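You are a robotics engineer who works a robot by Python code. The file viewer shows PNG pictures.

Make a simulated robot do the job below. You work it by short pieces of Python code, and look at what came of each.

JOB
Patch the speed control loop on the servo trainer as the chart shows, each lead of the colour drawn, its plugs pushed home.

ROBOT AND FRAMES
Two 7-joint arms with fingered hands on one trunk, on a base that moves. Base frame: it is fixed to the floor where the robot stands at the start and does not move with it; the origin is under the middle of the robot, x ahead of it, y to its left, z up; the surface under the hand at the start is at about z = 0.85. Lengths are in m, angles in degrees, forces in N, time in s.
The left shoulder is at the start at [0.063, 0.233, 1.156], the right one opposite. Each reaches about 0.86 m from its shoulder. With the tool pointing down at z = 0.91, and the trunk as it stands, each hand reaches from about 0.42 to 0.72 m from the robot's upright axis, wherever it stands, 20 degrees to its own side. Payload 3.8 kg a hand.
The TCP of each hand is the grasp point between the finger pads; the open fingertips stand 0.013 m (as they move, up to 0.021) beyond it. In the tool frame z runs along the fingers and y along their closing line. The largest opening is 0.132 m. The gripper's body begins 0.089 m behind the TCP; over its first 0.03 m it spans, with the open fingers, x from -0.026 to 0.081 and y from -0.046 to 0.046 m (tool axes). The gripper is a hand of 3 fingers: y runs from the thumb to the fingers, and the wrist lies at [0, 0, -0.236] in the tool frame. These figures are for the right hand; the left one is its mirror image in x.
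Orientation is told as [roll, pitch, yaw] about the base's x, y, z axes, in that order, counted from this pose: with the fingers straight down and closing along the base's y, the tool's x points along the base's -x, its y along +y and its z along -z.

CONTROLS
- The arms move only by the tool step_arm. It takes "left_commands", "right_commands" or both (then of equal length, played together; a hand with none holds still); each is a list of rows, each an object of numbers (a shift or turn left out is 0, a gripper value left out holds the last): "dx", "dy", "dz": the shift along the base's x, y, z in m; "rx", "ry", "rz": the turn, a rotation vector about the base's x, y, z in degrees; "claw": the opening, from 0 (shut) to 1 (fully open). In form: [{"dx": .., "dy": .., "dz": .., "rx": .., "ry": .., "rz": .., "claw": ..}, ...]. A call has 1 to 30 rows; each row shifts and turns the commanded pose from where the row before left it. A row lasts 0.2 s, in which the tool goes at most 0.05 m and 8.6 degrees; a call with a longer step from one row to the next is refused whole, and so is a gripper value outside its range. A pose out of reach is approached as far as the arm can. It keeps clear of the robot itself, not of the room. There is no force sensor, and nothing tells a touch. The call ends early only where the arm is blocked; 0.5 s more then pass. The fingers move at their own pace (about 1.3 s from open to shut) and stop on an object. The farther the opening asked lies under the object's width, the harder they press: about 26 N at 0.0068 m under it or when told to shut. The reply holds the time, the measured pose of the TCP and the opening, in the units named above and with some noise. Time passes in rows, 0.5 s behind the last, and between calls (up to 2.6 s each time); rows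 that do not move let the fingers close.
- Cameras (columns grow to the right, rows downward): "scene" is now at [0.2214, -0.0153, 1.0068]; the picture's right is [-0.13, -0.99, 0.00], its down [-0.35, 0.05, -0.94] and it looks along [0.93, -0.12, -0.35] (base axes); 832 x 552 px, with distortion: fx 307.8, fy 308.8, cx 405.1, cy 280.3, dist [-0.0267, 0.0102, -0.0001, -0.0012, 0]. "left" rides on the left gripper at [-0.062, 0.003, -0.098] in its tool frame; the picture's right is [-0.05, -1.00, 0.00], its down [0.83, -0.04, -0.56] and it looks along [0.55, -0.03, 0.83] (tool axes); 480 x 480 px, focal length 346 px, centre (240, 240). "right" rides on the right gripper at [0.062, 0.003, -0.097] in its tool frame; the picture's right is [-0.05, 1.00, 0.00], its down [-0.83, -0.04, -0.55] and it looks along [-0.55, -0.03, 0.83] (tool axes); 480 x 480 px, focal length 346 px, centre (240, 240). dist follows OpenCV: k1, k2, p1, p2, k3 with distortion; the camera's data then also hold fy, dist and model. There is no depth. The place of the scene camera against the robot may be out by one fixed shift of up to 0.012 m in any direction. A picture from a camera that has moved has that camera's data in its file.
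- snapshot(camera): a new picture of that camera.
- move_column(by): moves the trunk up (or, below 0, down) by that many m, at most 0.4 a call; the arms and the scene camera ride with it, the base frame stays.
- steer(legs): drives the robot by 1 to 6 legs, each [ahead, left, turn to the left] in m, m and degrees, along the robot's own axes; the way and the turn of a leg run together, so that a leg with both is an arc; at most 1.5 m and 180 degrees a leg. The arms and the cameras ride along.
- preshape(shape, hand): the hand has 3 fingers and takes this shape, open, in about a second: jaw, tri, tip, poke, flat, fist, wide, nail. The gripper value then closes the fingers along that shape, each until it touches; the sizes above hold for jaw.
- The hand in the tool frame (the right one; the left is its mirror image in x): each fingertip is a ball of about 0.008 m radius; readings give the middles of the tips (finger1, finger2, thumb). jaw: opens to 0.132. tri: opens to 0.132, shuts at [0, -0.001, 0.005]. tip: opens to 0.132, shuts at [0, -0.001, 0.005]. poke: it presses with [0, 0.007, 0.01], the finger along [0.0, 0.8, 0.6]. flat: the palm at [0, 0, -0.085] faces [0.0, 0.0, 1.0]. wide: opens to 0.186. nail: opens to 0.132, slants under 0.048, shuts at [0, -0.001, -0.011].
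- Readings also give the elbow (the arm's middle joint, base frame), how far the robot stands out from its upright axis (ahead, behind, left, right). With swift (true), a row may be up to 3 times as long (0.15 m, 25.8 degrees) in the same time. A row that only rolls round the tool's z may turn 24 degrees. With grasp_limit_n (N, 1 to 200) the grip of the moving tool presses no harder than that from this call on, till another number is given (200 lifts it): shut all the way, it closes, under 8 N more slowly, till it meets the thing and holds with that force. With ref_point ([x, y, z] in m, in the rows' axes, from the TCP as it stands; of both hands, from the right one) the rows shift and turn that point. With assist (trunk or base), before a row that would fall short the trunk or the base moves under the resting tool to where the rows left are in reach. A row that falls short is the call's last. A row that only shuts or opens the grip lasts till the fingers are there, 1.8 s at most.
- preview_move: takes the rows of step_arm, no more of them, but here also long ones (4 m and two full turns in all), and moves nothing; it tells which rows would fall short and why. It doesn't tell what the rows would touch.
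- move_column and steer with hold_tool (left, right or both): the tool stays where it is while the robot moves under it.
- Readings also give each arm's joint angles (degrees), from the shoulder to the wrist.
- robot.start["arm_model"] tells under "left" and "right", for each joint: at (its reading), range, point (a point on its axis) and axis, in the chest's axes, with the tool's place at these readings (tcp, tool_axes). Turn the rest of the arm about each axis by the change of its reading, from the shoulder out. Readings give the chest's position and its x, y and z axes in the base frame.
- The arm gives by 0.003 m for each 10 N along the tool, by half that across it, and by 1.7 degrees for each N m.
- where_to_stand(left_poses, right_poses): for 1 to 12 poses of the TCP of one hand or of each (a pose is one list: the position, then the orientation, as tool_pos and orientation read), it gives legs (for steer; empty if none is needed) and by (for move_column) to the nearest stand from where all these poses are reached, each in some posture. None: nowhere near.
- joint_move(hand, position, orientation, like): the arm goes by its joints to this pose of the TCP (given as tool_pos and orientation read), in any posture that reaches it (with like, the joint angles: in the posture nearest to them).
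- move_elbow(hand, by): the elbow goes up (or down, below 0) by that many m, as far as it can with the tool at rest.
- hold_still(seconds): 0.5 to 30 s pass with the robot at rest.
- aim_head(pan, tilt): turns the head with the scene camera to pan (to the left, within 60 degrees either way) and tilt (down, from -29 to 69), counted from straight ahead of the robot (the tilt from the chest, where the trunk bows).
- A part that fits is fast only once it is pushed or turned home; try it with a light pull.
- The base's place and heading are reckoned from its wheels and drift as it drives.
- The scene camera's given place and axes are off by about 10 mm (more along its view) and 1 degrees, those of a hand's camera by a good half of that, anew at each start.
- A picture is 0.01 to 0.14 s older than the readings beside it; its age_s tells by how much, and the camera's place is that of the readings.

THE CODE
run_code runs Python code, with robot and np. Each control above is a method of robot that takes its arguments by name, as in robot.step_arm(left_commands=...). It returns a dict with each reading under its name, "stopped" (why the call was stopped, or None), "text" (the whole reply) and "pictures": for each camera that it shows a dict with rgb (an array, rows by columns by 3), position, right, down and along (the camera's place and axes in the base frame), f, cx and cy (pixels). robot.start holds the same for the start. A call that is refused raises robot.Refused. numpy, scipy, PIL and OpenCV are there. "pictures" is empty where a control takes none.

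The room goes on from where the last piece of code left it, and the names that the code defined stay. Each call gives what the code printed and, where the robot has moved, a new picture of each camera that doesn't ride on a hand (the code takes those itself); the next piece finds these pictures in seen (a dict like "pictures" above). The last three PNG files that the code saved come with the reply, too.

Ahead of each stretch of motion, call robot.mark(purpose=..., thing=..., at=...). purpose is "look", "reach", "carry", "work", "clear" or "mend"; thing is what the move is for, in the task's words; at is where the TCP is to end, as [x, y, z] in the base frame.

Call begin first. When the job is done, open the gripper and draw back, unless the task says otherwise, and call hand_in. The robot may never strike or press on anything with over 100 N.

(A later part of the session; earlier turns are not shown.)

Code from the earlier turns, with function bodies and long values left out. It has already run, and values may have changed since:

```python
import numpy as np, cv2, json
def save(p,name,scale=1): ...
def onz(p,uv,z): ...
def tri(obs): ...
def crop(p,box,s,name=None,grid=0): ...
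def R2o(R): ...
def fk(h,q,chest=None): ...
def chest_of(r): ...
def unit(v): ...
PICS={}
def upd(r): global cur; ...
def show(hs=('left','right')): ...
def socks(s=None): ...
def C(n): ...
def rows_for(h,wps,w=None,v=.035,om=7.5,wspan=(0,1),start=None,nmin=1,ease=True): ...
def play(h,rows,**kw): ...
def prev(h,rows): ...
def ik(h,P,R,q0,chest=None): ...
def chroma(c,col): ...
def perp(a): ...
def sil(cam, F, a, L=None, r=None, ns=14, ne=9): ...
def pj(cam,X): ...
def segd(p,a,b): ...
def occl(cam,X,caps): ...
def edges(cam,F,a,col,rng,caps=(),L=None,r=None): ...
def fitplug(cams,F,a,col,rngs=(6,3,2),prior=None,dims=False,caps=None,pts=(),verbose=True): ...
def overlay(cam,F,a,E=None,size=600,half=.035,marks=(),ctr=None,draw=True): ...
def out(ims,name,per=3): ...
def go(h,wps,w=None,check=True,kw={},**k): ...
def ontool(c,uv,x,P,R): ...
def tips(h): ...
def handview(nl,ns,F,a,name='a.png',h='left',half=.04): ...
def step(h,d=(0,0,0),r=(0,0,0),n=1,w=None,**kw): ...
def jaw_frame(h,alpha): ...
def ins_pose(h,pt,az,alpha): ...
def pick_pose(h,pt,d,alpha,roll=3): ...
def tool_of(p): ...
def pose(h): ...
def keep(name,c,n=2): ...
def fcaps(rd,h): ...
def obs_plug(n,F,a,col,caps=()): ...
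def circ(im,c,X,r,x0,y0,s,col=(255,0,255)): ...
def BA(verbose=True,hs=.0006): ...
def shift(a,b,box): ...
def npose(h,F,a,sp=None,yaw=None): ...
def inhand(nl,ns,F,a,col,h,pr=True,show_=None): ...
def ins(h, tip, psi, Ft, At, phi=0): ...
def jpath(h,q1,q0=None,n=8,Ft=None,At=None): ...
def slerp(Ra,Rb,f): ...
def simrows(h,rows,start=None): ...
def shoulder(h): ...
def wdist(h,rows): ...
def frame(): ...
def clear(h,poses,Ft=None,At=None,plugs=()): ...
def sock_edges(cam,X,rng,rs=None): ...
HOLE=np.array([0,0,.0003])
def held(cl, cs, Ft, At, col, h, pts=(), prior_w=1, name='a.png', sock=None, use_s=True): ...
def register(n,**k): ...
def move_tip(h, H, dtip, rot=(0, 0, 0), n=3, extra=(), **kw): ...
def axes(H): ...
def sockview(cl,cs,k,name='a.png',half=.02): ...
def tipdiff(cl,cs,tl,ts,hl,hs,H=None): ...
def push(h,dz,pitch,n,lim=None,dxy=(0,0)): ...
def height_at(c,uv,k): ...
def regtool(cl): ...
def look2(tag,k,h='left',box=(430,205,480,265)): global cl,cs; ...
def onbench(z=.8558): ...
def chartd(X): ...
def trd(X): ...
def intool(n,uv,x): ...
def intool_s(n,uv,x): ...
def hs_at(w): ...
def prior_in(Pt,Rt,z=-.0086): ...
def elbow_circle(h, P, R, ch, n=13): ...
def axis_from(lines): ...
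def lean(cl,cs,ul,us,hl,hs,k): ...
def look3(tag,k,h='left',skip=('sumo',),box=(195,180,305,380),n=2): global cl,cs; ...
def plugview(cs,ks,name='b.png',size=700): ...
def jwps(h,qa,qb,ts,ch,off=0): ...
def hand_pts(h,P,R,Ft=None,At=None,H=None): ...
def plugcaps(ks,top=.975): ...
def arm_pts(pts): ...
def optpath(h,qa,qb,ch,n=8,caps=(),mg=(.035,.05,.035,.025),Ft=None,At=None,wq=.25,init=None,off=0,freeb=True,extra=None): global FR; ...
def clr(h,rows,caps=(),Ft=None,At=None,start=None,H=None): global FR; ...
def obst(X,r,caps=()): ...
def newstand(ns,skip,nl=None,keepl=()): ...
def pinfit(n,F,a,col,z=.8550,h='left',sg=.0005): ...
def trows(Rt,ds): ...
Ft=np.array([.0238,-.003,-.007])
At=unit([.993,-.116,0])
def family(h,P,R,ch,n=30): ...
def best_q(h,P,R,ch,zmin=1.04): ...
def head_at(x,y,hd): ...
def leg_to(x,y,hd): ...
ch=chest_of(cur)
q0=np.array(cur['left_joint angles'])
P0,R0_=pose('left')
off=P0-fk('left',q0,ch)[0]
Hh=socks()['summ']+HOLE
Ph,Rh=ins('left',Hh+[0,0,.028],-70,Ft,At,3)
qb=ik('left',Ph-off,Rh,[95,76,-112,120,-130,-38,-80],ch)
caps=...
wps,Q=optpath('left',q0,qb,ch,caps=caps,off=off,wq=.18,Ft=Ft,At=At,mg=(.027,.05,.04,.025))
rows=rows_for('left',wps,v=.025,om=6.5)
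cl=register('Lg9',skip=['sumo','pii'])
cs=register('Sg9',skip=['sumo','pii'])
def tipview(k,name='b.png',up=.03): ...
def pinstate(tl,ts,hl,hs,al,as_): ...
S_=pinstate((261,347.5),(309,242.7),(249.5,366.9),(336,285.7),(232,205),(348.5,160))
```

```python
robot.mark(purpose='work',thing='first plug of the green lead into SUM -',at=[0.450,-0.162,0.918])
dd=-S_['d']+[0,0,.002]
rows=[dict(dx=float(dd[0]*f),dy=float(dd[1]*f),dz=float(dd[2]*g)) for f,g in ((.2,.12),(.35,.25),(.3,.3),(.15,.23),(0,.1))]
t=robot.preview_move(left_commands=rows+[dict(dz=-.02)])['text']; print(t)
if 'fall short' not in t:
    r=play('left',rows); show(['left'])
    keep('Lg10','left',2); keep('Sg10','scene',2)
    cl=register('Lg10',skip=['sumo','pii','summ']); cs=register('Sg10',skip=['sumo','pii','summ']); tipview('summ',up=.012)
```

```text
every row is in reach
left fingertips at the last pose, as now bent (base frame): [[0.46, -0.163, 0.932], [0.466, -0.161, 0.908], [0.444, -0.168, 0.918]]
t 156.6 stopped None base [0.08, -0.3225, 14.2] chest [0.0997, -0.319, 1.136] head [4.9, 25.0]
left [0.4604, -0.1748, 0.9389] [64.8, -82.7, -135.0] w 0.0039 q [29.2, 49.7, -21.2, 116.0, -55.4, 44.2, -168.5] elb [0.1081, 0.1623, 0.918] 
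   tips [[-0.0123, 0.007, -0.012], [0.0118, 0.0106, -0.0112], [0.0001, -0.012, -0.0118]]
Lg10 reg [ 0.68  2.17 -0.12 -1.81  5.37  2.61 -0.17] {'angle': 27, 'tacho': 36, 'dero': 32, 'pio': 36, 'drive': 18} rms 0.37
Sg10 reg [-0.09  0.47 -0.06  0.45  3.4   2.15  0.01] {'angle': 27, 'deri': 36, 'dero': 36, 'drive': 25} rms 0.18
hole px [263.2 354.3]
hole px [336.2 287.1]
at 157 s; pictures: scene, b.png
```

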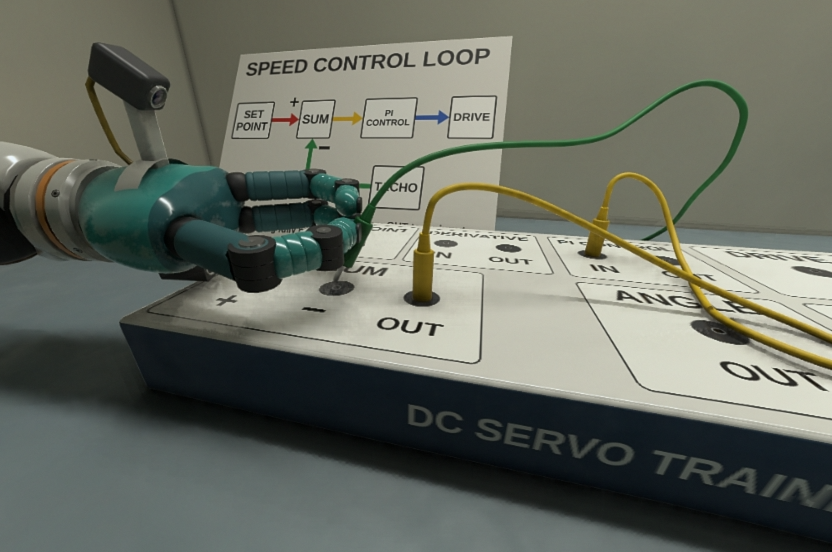

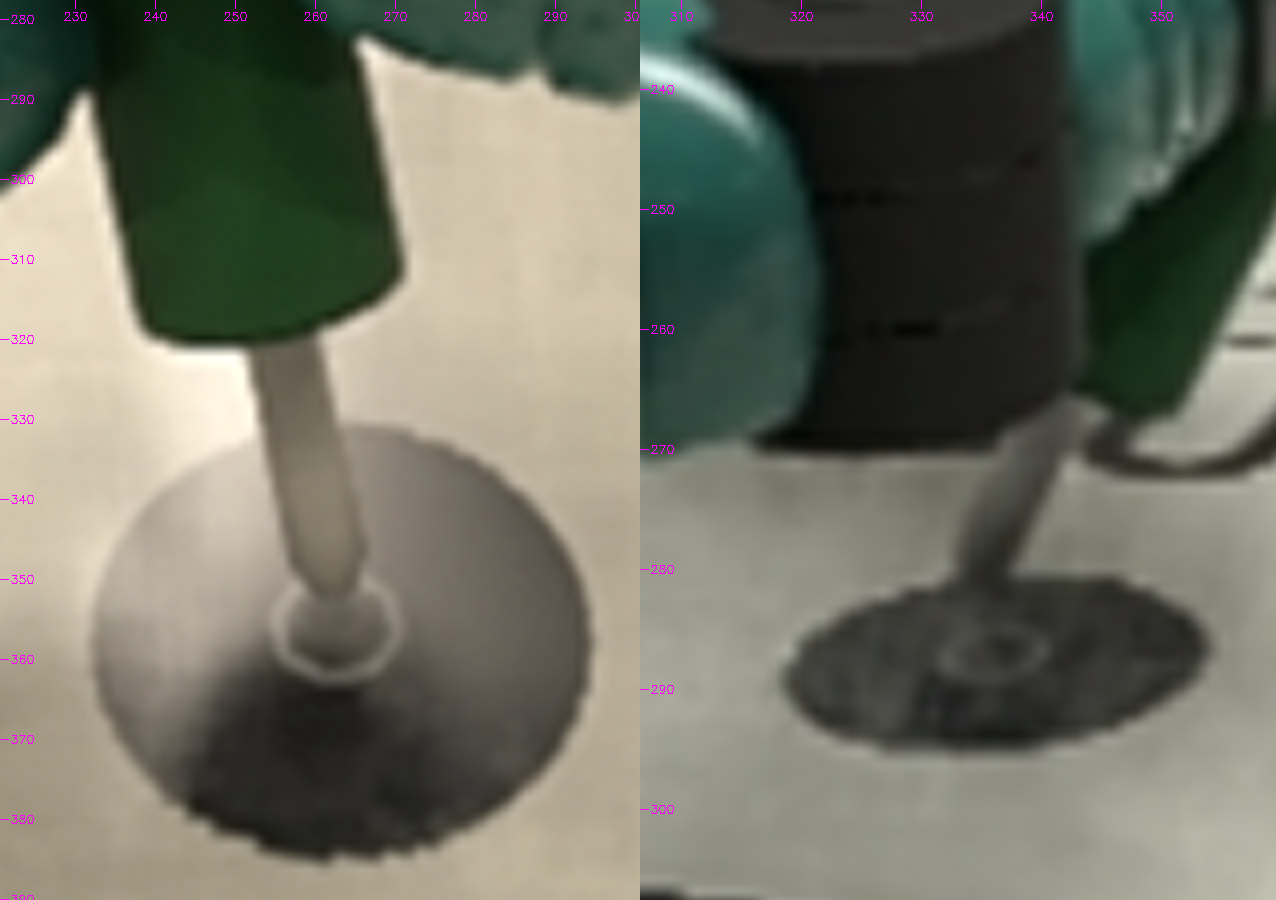

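```python
S_=pinstate((261.2,347.5),(335.2,279.8),(262.7,355.8),(336,287),(232,205),(341,266.5))
d,fw,sd=S_['d'],S_['fw'],S_['sd']
def wrows(ds): return [dict(zip(('dx','dy','dz'),map(float,(fw*f+sd*l-np.array([0,0,z]))*1e-3))) for f,l,z in ds]
f0,l0,z0=-d@fw*1e3,-d@sd*1e3,d[2]*1e3
r=play('left',wrows([(f0+.3,l0,z0*.6),(0,0,z0*.4+1),(-.6,0,1.2),(-1.2,-.3,.4),(-1.5,-.5,0)])); show(['left'])
look3('g11','summ',skip=('sumo','pii'))
```

```text
tip-hole mm [0.3  0.22 3.27] res [ 0.1  0.1  0.1 -0. ] hole vs model [ 448.2 -154.5  898.7]
tip: fwd -0.11 left 0.35 up 3.27 mm | pin points fwd -25.7 left -7.4 deg | hand pitch 3.2 roll 6.5
in tool: tip [ 34.5  -9.3 -18.7] a [ 0.894 -0.232 -0.383] axis at x=0 [ 0.  -0.3 -3.9] F dist 26.6
t 157.9 stopped None base [0.08, -0.3225, 14.2] chest [0.0994, -0.3192, 1.1365] head [4.9, 25.0]
left [0.4563, -0.1741, 0.9338] [64.9, -82.6, -135.1] w 0.0039 q [26.6, 44.8, -16.8, 115.5, -60.7, 49.1, -165.9] elb [0.095, 0.1439, 0.897] 
   tips [[-0.0123, 0.007, -0.012], [0.0118, 0.0106, -0.0112], [0.0001, -0.012, -0.0118]]
tool [ 0.4577 -0.1706  0.9327] pitch 3.21 roll 6.54
hole px [256.3 340.4] [336.1 288. ] home shoulder px [331.7 243.3]
at 158 s; pictures: scene, a.png
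```

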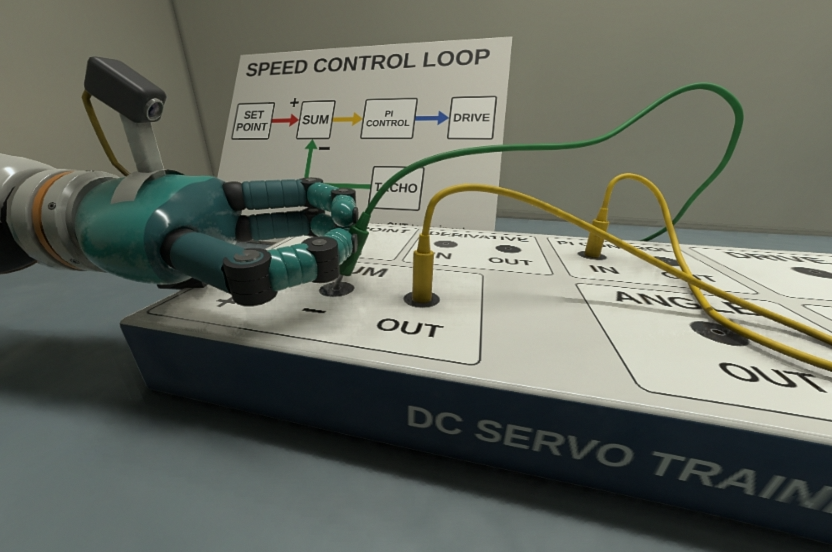

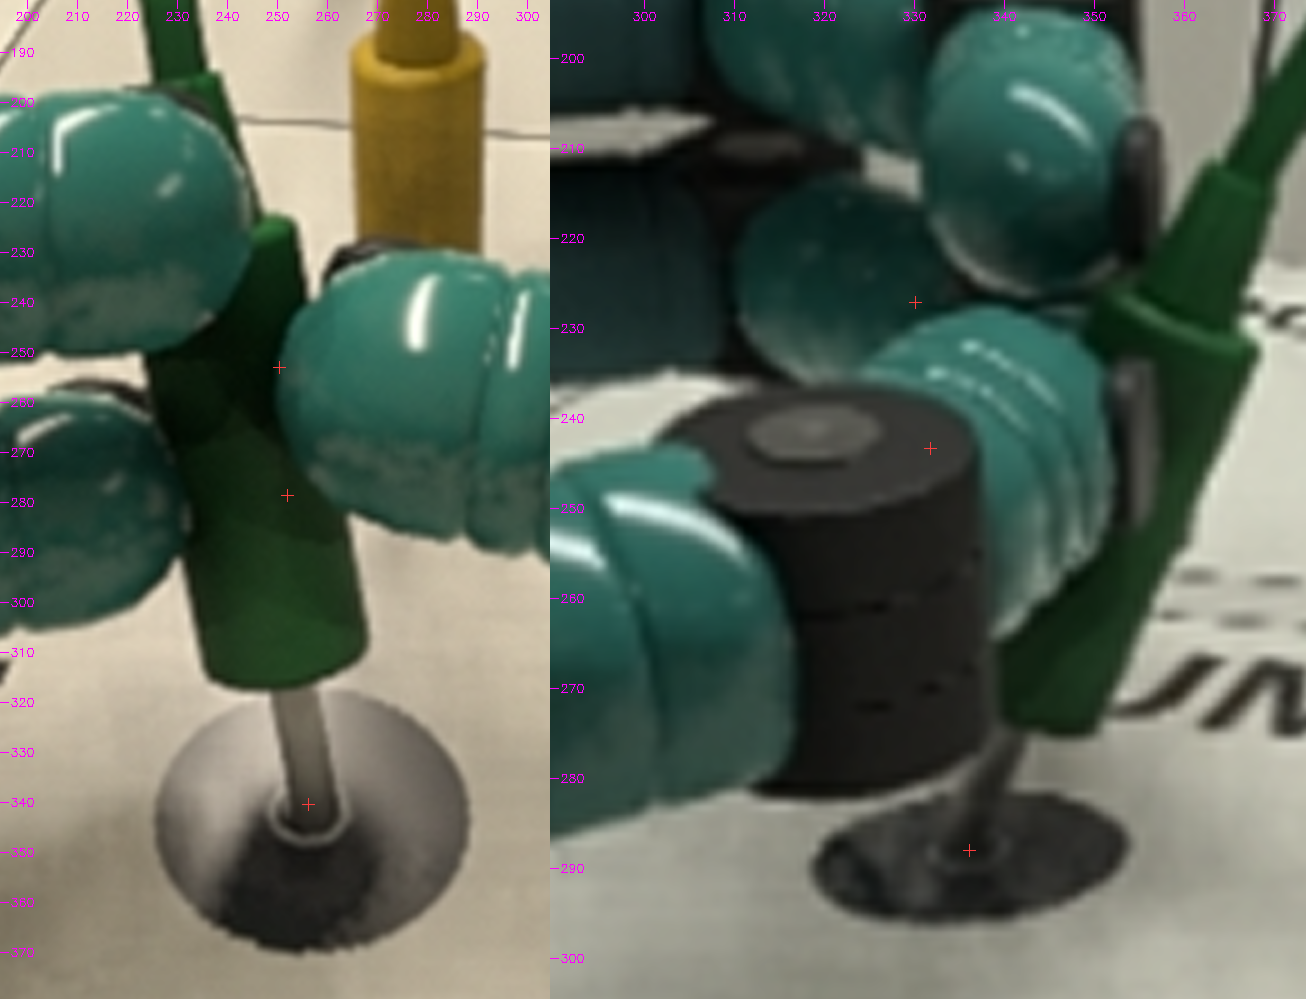

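```python
lean(cl,cs,(231,198),(366,214),(256.3,341.3),(336.1,288),'summ')
rows=wrows([(-.8,-1.2,.4),(-.8,-1.3,.3),(-.8,-1.2,.2)])
for x in rows: x['claw']=.004/.132
r=play('left',rows,grasp_limit_n=5); show(['left'])
look3('g12','summ',skip=('sumo','pii'))
```

```text
above hole 46.7 mm; fwd 21.09 left 5.11 mm; lean deg 25.9 6.3 res [-0.  -0.3 -0.   0.2] in tool [-12.6   2.9   2.3]
t 159.1 stopped None base [0.08, -0.3224, 14.2] chest [0.0994, -0.3193, 1.1365] head [4.9, 25.0]
left [0.4526, -0.1732, 0.934] [65.4, -82.6, -135.6] w 0.0039 q [25.9, 45.0, -16.5, 116.0, -60.5, 49.2, -166.1] elb [0.092, 0.1483, 0.8987] 
   tips [[-0.0122, 0.0078, -0.0109], [0.0119, 0.0126, -0.0104], [0.0001, -0.012, -0.0118]]
tool [ 0.4539 -0.1698  0.9326] pitch 3.15 roll 6.62
hole px [247.  335.9] [336.2 288. ] home shoulder px [331.8 243.4]
at 159 s; pictures: scene, a.png
```

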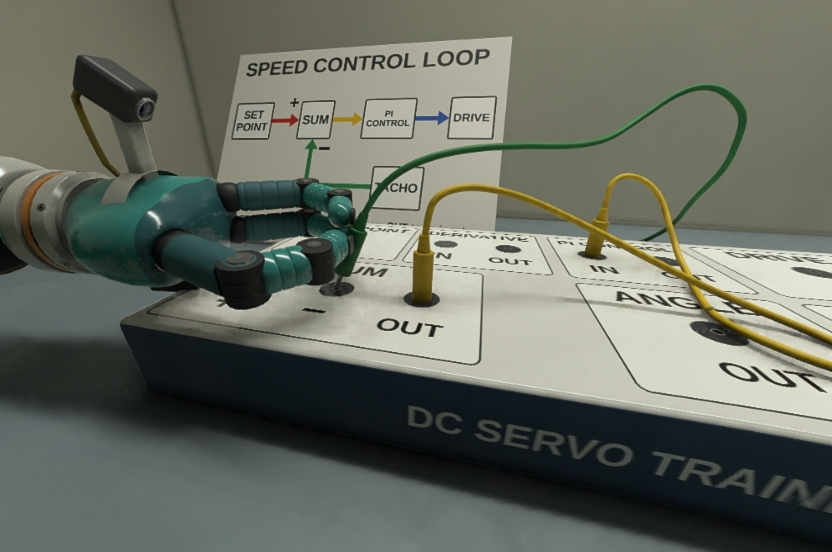

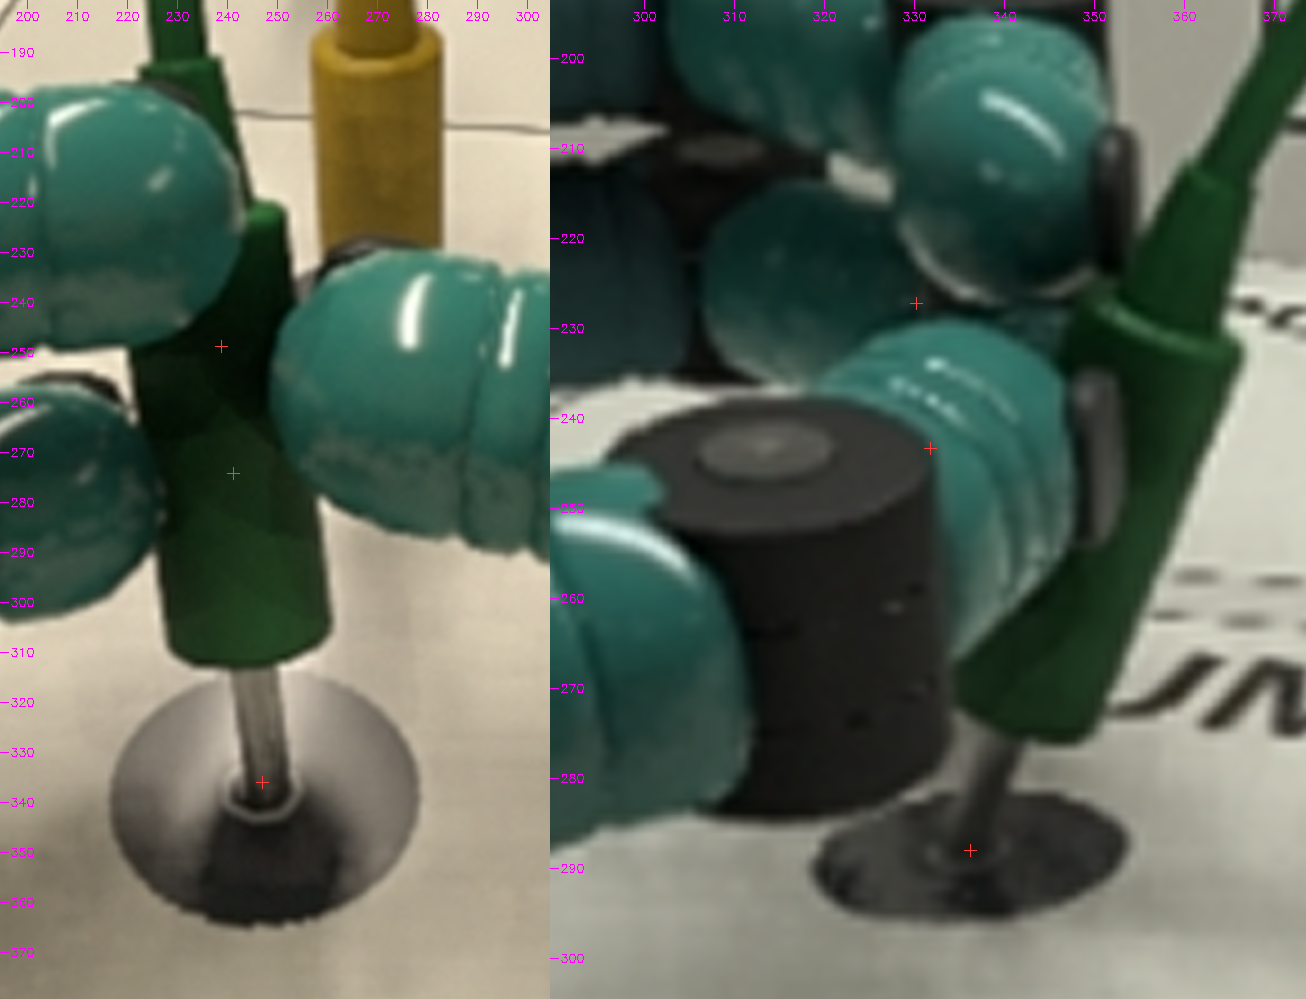

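```python
look3('g13','summ',skip=('sumo','pii'))
S_=pinstate((247,336.5),(335.5,288.5),(247,337.5),(336.2,288),(230.7,193),(364,213.5))
lean(cl,cs,(230.7,193),(364,213.5),(247,337.5),(336.2,288),'summ')
print(robot.snapshot(camera='left')['text'][:900])
```

```text
tool [ 0.4539 -0.1698  0.9326] pitch 3.15 roll 6.61
hole px [247.  335.9] [336.2 288. ] home shoulder px [331.8 243.4]
tip-hole mm [-0.23  0.02 -1.63] res [ 0.6  1.1  0.5 -0.5] hole vs model [ 448.1 -154.7  898.6]
tip: fwd -0.09 left -0.21 up -1.63 mm | pin points fwd -23.3 left -2.0 deg | hand pitch 3.2 roll 6.6
in tool: tip [ 34.5  -4.6 -14.4] a [ 0.928 -0.144 -0.345] axis at x=0 [ 0.   0.8 -1.5] F dist 25.2
above hole 47.8 mm; fwd 20.38 left 1.76 mm; lean deg 24.4 2.1 res [ 0.1 -0.1  0.1  0.1] in tool [-13.8   3.    3.5]
taken
at 159 s; pictures: a.png
```

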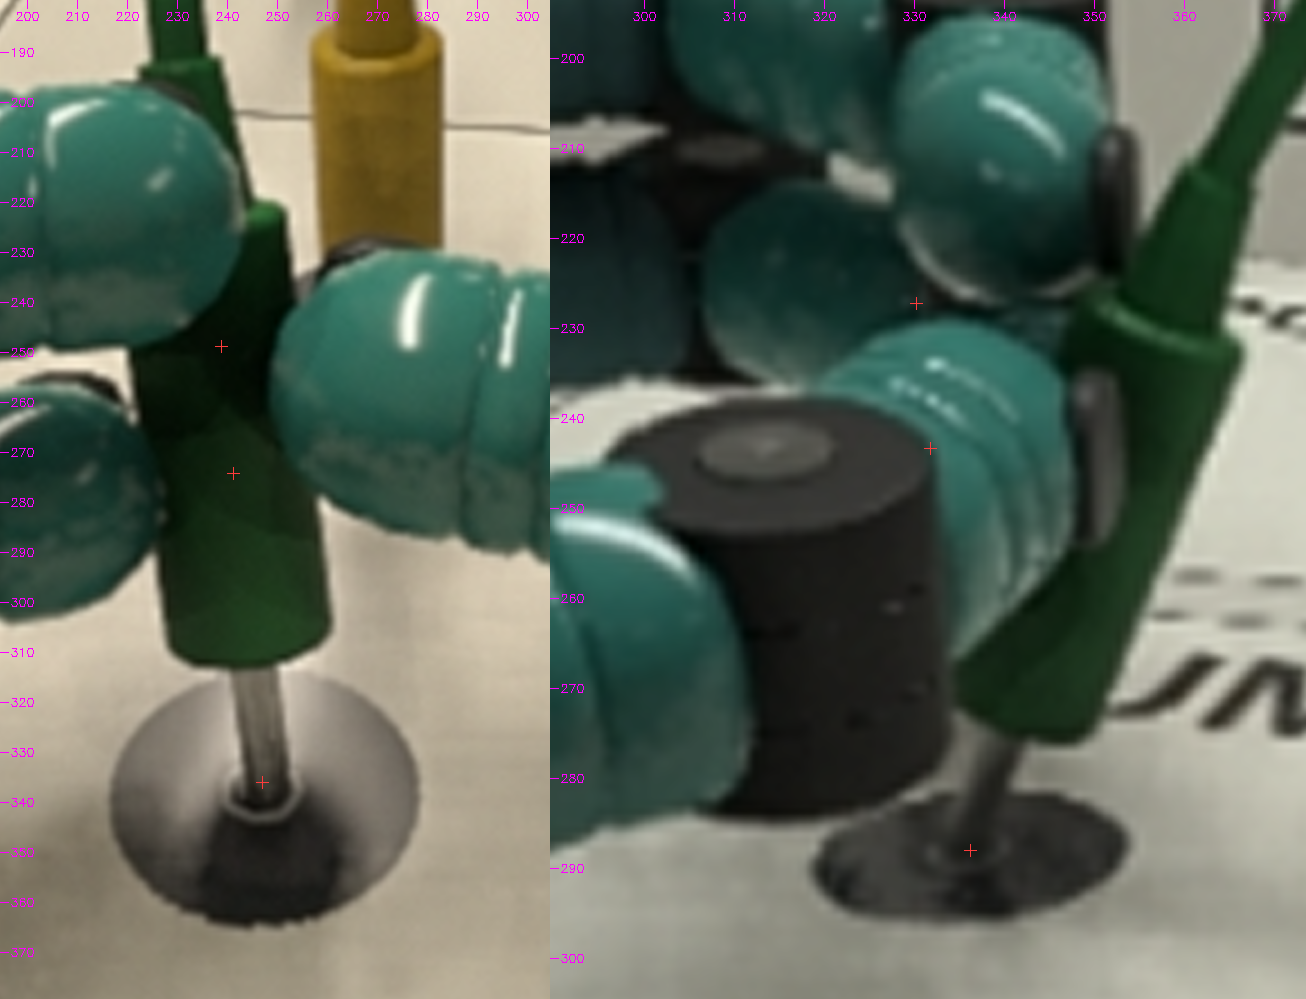

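```python
rows=wrows([(.3,-1.5,0),(.2,-1.7,0),(0,-.5,0)]); rows[-1]['claw']=.0074/.132
r=play('left',rows,grasp_limit_n=5); show(['left'])
look3('g14','summ',skip=('sumo','pii'))
```

```text
t 160.2 stopped None base [0.08, -0.3224, 14.2] chest [0.0994, -0.3191, 1.1364] head [4.9, 25.0]
left [0.448, -0.1743, 0.9317] [64.6, -82.6, -134.7] w 0.0072 q [25.2, 45.0, -16.5, 116.6, -60.7, 49.1, -166.2] elb [0.0889, 0.1437, 0.8973] 
   tips [[-0.012, 0.0088, -0.0129], [0.0118, 0.0098, -0.0119], [0.0005, -0.0136, -0.012]]
tool [ 0.4499 -0.1703  0.9308] pitch 3.24 roll 6.50
hole px [235.6 331.6] [336.3 287.8] home shoulder px [331.9 243.2]
at 160 s; pictures: scene, a.png
```

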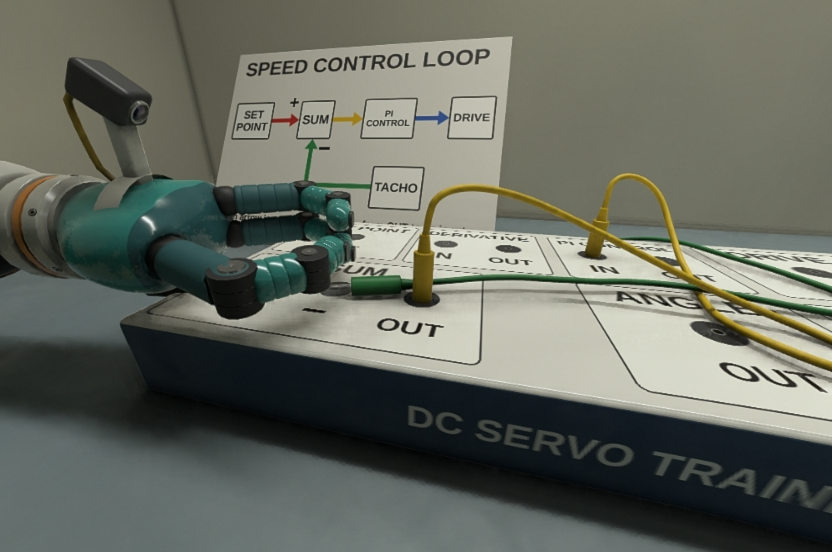

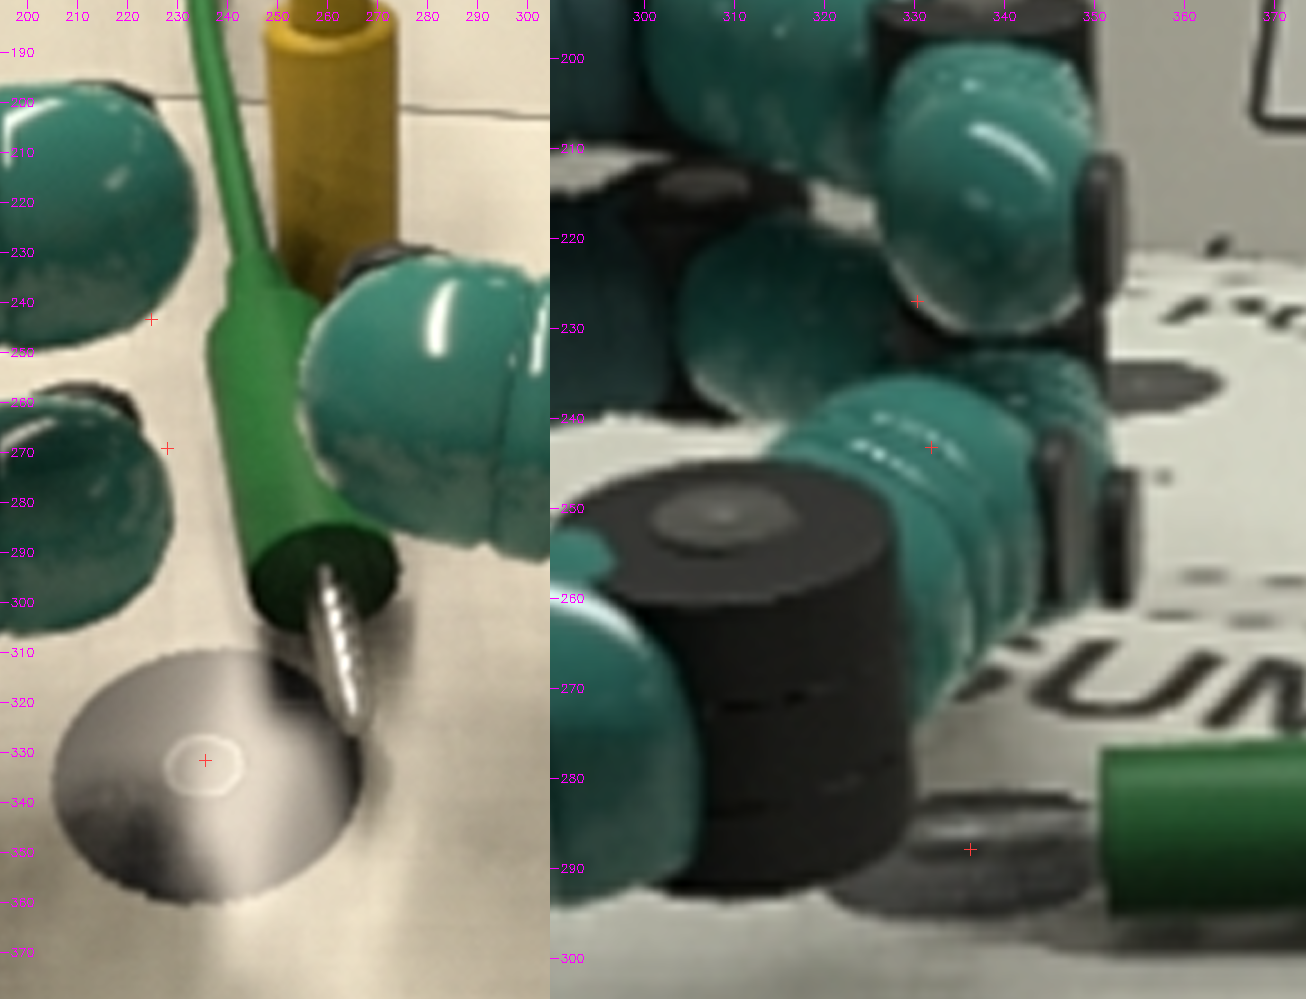

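```python
keep('Lg15','left',2); keep('Sg15','scene',2); cl=register('Lg15',skip=['sumo','pii']); cs=register('Sg15',skip=['sumo','pii'])
F0,e=tri([(cl,(259.5,295.5)),(cs,(351,286))]); B0=onz(cs,(401,284),F0[2]); print(F0,e,B0)
F,a,E=fitplug([cl,cs],F0,F0-B0,'green',caps=[fcaps(cur,'left'),[]],rngs=(4,3,2))
Fg,ag=F,unit(a*[1,1,0]); out([overlay(cl,F,a,E[0],700,.04),overlay(cs,F,a,E[1],700,.04)],'a.png'); save(PICS['Lg15'],'b.png',2)
P,R=npose('left',Fg,ag,sp=.0225); print(P,R2o(R),'sumo in tool',(R.T@(socks()['sumo']-P)*1e3).round(1))
```

```text
Lg15 reg [ 1.87  1.56 -0.42 -2.21  6.9   2.29  0.03] {'summ': 33, 'angle': 31, 'tacho': 36, 'deri': 20, 'dero': 36, 'pio': 36, 'drive': 35} rms 0.36
Sg15 reg [-0.12  0.47 -0.11  0.4   3.39  1.93  0.02] {'summ': 22, 'angle': 28, 'setp': 21, 'deri': 36, 'dero': 36, 'drive': 25} rms 0.25
[ 0.4431 -0.169   0.9047] [array([0.1471, 0.2707]), array([ 0.1265, -0.1379])] [ 0.4561 -0.1967  0.9047]
F [ 0.4432 -0.169   0.9047] a [-0.436   0.8999  0.0046] dims [0.03   0.0058] n [21, 38] rms 0.34 sd mm [0.1  0.1  0.14] deg [0.4 0.4]
[ 0.4535 -0.1891  0.9094] [  0.       0.     -70.1497] sumo in tool [-20.3  -7.1  10.9]
at 160 s; pictures: a.png, b.png
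```

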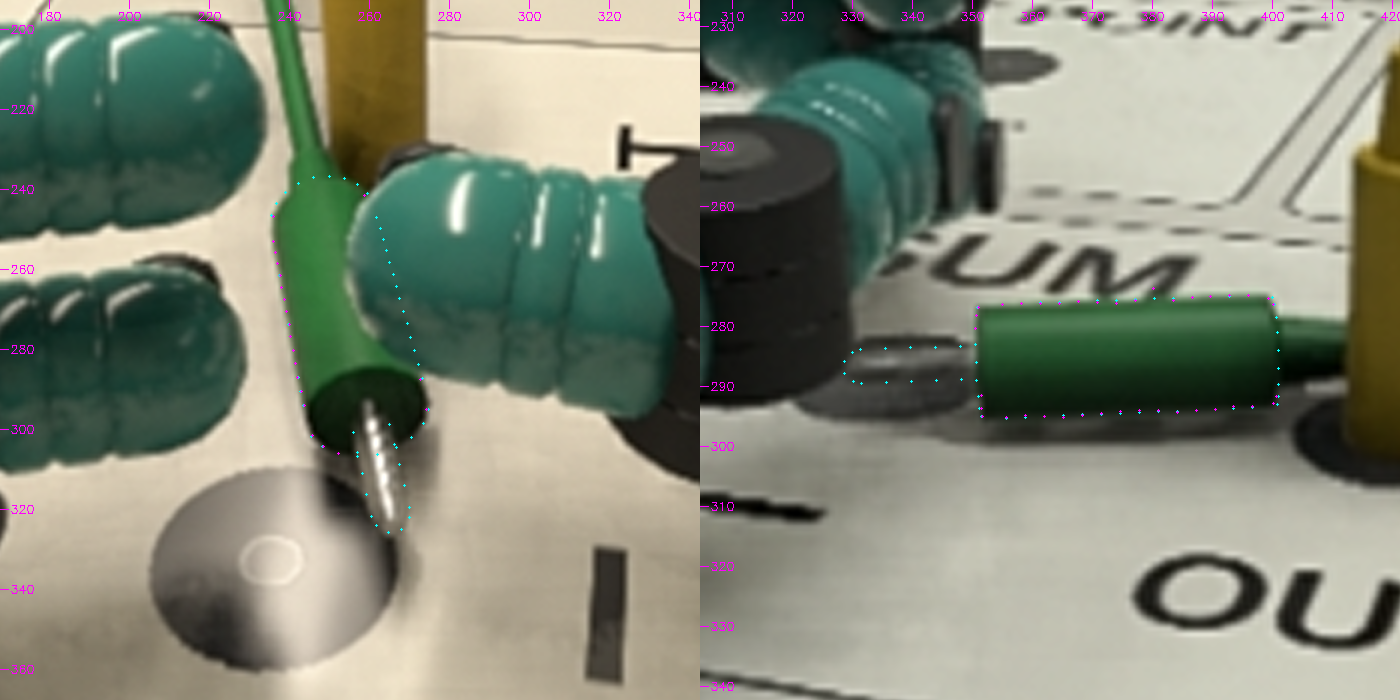

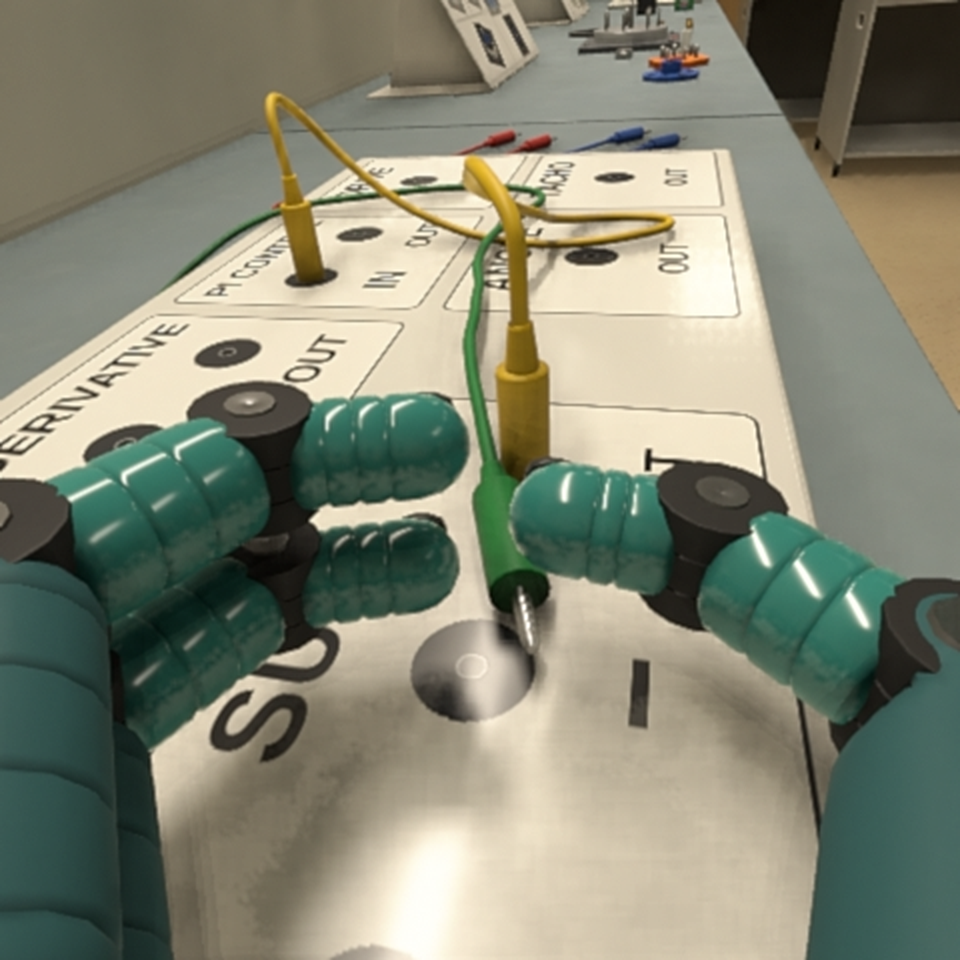

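```python
ch=chest_of(cur); q0=np.array(cur['left_joint angles']); P0,R0_=regtool(cl); P0r,R0r=pose('left'); print(P0-P0r)
Ph=P.copy(); Ph[2]=.925; Rh=R
caps=plugcaps(['sumo'],.965)+plugcaps(['pii'])
wps=[(P0+[0,.004,.012],slerp(R0_,Rh,.12)),(np.r_[(P0[:2]+Ph[:2])/2+[0,.004],.945],slerp(R0_,Rh,.5)),(Ph+[0,.002,.012],slerp(R0_,Rh,.92)),(Ph,Rh)]
rows=rows_for('left',wps,w=.022,om=8,start=(P0,R0_),wspan=(.1,.6)); prev('left',rows); clr('left',rows,caps,start=(P0,R0_))
```

```text
[ 0.0011  0.0014 -0.0007]
13 rows: every row is in reach
left fingertips at the last pose, as now bent (base frame): [[0.466, -0.2, 0.937], [0.459, -0.177, 0.937], [0.44, -0.197, 0.938]]
clear trainer/bench/chart/plugs
 [[ 20  28  31  35  37  39  41  42  42  42  41  35  30]
 [ 68  76  79  82  85  87  89  90  90  90  88  82  78]
 [165 171 174 178 180 183 184 185 186 184 180 175 171]
 [ 36  37  36  33  30  27  23  20  17  13  10   8   7]]
at 160 s; pictures: scene
```

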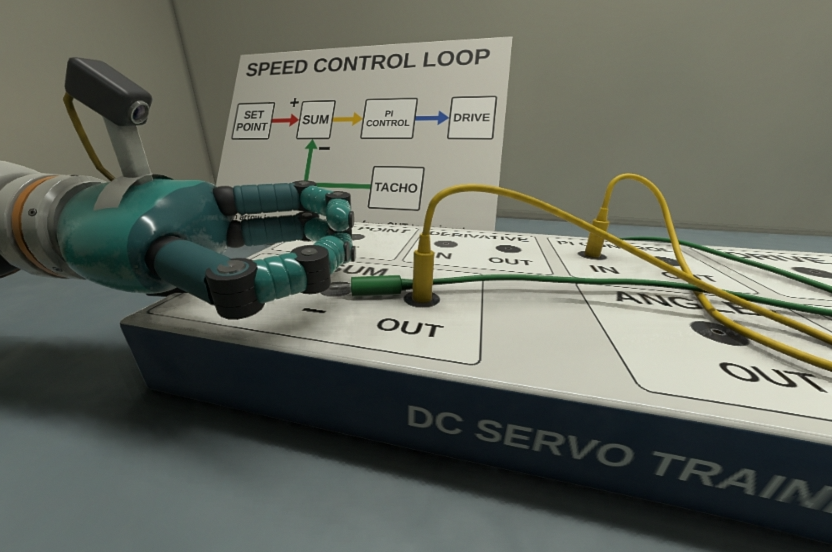

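```python
robot.mark(purpose='mend',thing='first plug of the green lead (pick it up again)',at=[0.4535,-0.189,0.897])
Ph2=Ph+Rh[:,0]*.002; Ph2[2]=.922
wps=[(P0+[0,.002,.006],slerp(R0_,Rh,.12)),(np.r_[(P0[:2]+Ph[:2])/2+[0,.004],.936],slerp(R0_,Rh,.5)),(Ph2+[0,.002,.006],slerp(R0_,Rh,.9)),(Ph2,Rh)]
r=go('left',wps,w=.022,om=8,start=(P0,R0_),wspan=(.1,.6),kw=dict(grasp_limit_n=200))
keep('Lg16','left',2); keep('Sg16','scene',2); cl=C('Lg16'); save(PICS['Lg16'],'a.png',2)
F,a,E,Pt,Rt=pinfit('Lg16',Fg,ag,'green',z=.9047)
```

```text
t 163.6 stopped None base [0.08, -0.3225, 14.2] chest [0.0995, -0.3191, 1.1363] head [4.9, 25.0]
left [0.452, -0.1899, 0.923] [0.4, -0.1, -70.3] w 0.0208 q [93.8, 41.7, -60.8, 115.0, -93.4, 99.9, -82.9] elb [0.3588, 0.0879, 1.1095] 
   tips [[-0.0123, 0.0186, -0.0108], [0.0117, 0.0183, -0.0117], [-0.0003, -0.0208, -0.0122]]
err mm [-0.8 -2.2 -0.1] deg [ 0.02 -0.4  -0.11]
F [ 0.4417 -0.1708  0.9036] a [-0.439   0.8985 -0.0017] dims [0.03   0.0058] n [35] rms 0.45 sd mm [0.23 0.45 0.66] deg [0.3 0.3]
plug in tool [21.  -3.5 18.2] [ 0.994 -0.11  -0.001] tool [ 0.452  -0.1894  0.9219]
at 164 s; pictures: scene, a.png
```

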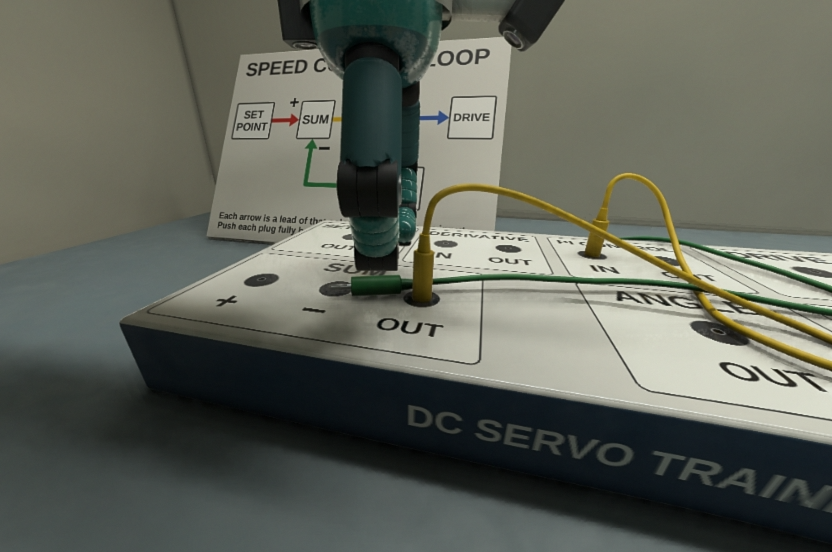

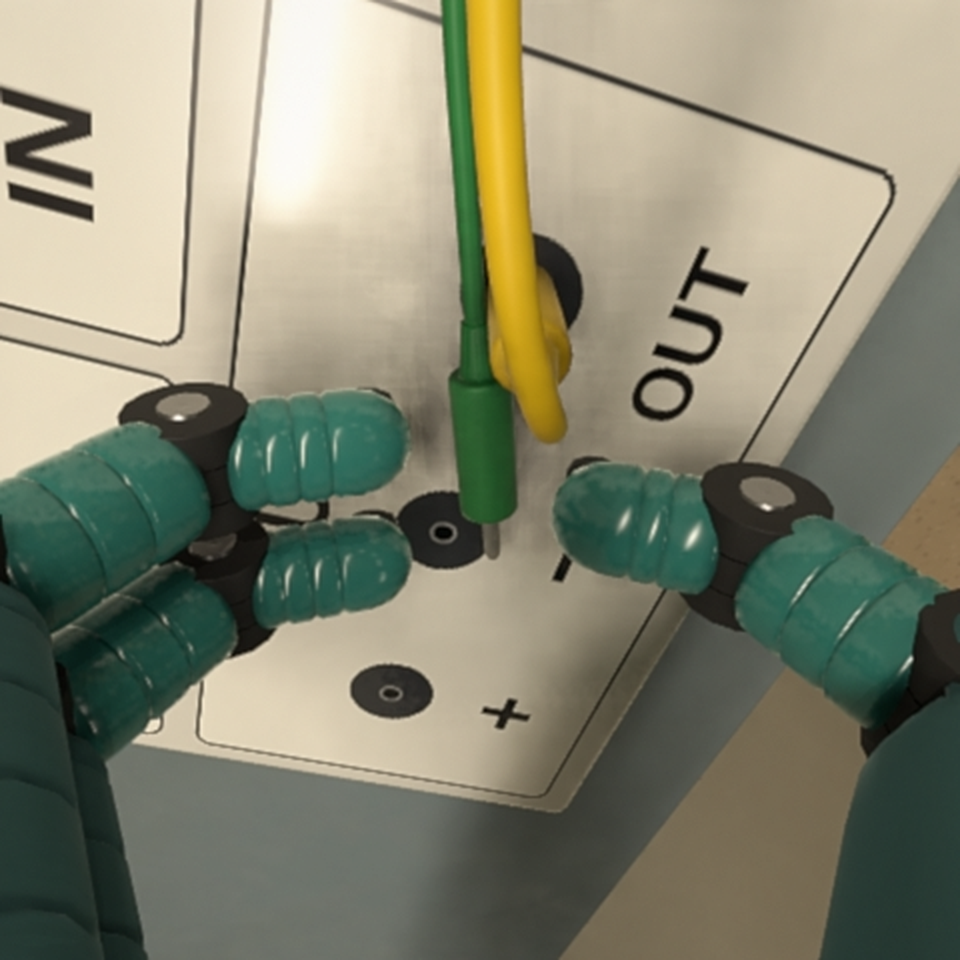

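```python
r=play('left',trows(Rt,[(-.2,-.5,7),(-.2,-.5,9),(0,0,7),(0,0,3.5),(0,0,2.2)])); show(['left'])
r=play('left',[dict(claw=0.)],grasp_limit_n=5); show(['left'])
keep('Lg17','left',1)
r=play('left',[dict(dz=z) for z in (.003,.004,.005,.005)]); show(['left'])
keep('Lg18','left',1)
r=play('left',[dict(dz=.003),dict(dz=.003),dict(dz=.002)],grasp_limit_n=10); show(['left'])
keep('Lg19','left',2); keep('Sg19','scene',2)
out([crop(PICS[n],(170,170,330,350),3,None,20) for n in ('Lg17','Lg18','Lg19','L13')],'a.png',per=4)
```

```text
t 164.8 stopped None base [0.08, -0.3224, 14.2] chest [0.0985, -0.3192, 1.1374] head [4.9, 25.0]
left [0.4518, -0.1913, 0.8966] [0.6, -0.3, -70.3] w 0.021 q [91.2, 41.2, -62.9, 115.1, -96.9, 97.8, -83.3] elb [0.353, 0.0913, 1.0931] 
   tips [[-0.0123, 0.0186, -0.0108], [0.0117, 0.0183, -0.0117], [-0.0003, -0.0208, -0.0122]]
t 165.5 stopped None base [0.08, -0.3225, 14.2] chest [0.0988, -0.3192, 1.1373] head [4.9, 25.0]
left [0.4521, -0.1914, 0.8964] [0.6, -0.3, -70.3] w 0.0119 q [91.2, 41.2, -62.9, 115.2, -96.9, 97.8, -83.3] elb [0.355, 0.0907, 1.091] 
   tips [[-0.0128, 0.0122, -0.0108], [0.0123, 0.0118, -0.0112], [0.0, -0.0146, -0.0121]]
t 166.8 stopped None base [0.08, -0.3225, 14.2] chest [0.0989, -0.3191, 1.1373] head [4.9, 25.0]
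left [0.4513, -0.1912, 0.9118] [0.5, -0.3, -70.3] w 0.0072 q [92.6, 41.6, -61.6, 115.5, -94.8, 98.9, -82.8] elb [0.3583, 0.0897, 1.1046] 
   tips [[-0.0128, 0.0105, -0.0109], [0.0115, 0.0099, -0.0112], [0.0006, -0.014, -0.0121]]
t 168.1 stopped None base [0.08, -0.3224, 14.2] chest [0.099, -0.3192, 1.1373] head [4.9, 25.0]
left [0.4503, -0.1914, 0.9199] [0.5, -0.2, -70.3] w 0.0059 q [93.4, 41.7, -61.0, 115.3, -93.8, 99.6, -82.7] elb [0.357, 0.0914, 1.1095] 
   tips [[-0.0125, 0.0098, -0.0107], [0.0115, 0.0099, -0.0112], [0.0006, -0.014, -0.0121]]
at 168 s; pictures: scene, a.png
```

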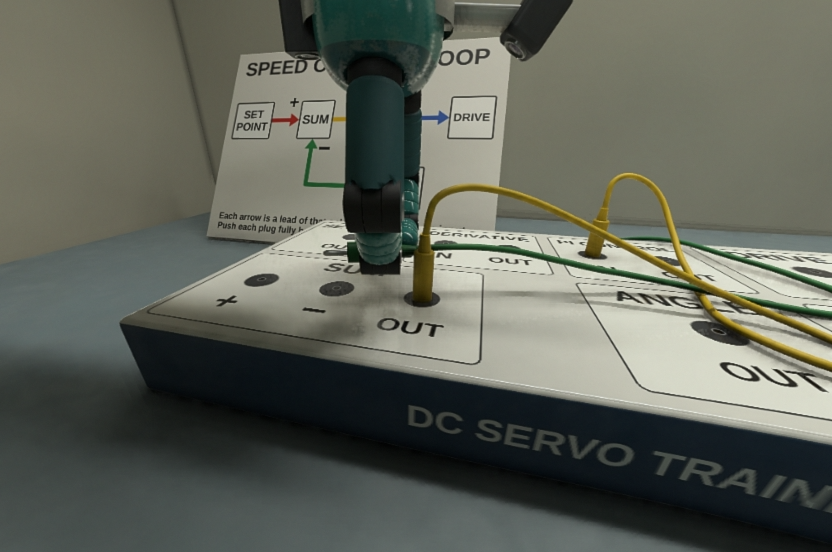

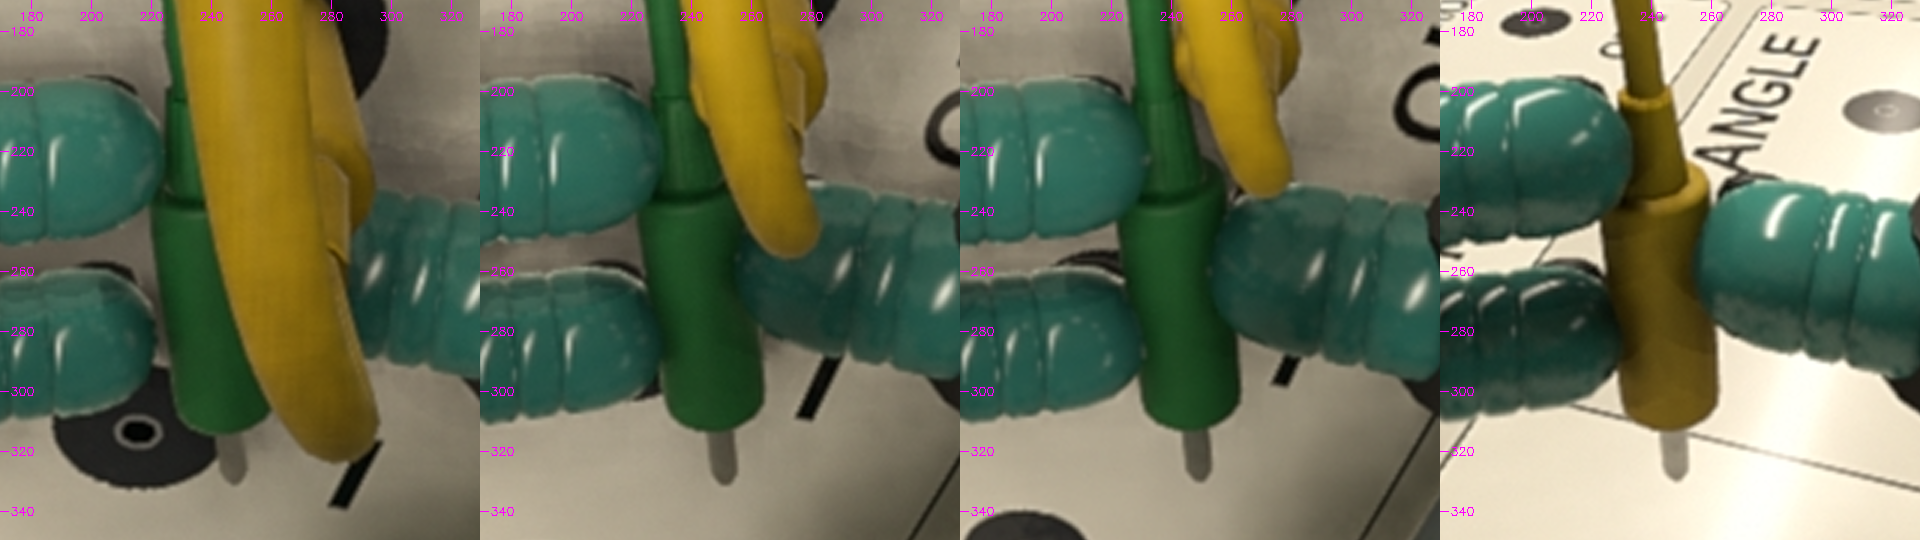

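```python
robot.mark(purpose='carry',thing='first plug of the green lead to SUM -',at=[0.450,-0.16,0.955])
Ft=np.array([.0235,-.0033,-.0058]); At=unit([.993,-.116,0]); Hh=socks()['summ']+HOLE
Ph,Rh=ins('left',Hh+[0,0,.016],-63,Ft,At,3); P0,R0_=pose('left'); fw=unit(Rh[:,2]*[1,1,0])
wps=[(P0+[-.008,.03,.012],slerp(R0_,Rh,.12)),(np.r_[(Ph-fw*.042)[:2],.955],slerp(R0_,Rh,.62))]
rows=rows_for('left',wps,v=.02,om=7); clr('left',rows,caps,Ft,At)
r=go('left',wps,v=.02,om=7)
keep('Lg20','left',2); keep('Sg20','scene',2)
out([crop(PICS[n],(170,170,330,350),4,None,20) for n in ('Lg19','Lg20')],'a.png',per=4)
```

```text
clear trainer/bench/chart/plugs
 [[ 24  28  30  31  31  31  31  30  29  29]
 [ 72  76  78  79  79  79  79  78  77  76]
 [175 183 189 195 197 200 201 202 202 202]
 [ 14  28  39  48  56  64  70  75  78  79]]
t 170.5 stopped None base [0.08, -0.3225, 14.2] chest [0.0986, -0.3193, 1.1378] head [4.9, 25.0]
left [0.4324, -0.1256, 0.9555] [9.2, -53.4, -74.5] w 0.0058 q [44.1, 78.4, -27.0, 132.8, -79.0, 43.9, -122.0] elb [0.119, 0.2379, 1.0772] 
   tips [[-0.0125, 0.0098, -0.0107], [0.0115, 0.0099, -0.0112], [0.0006, -0.014, -0.0121]]
err mm [ 0.6  1.8 -0.2] deg [0.11 0.16 0.04]
at 170 s; pictures: scene, a.png
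```

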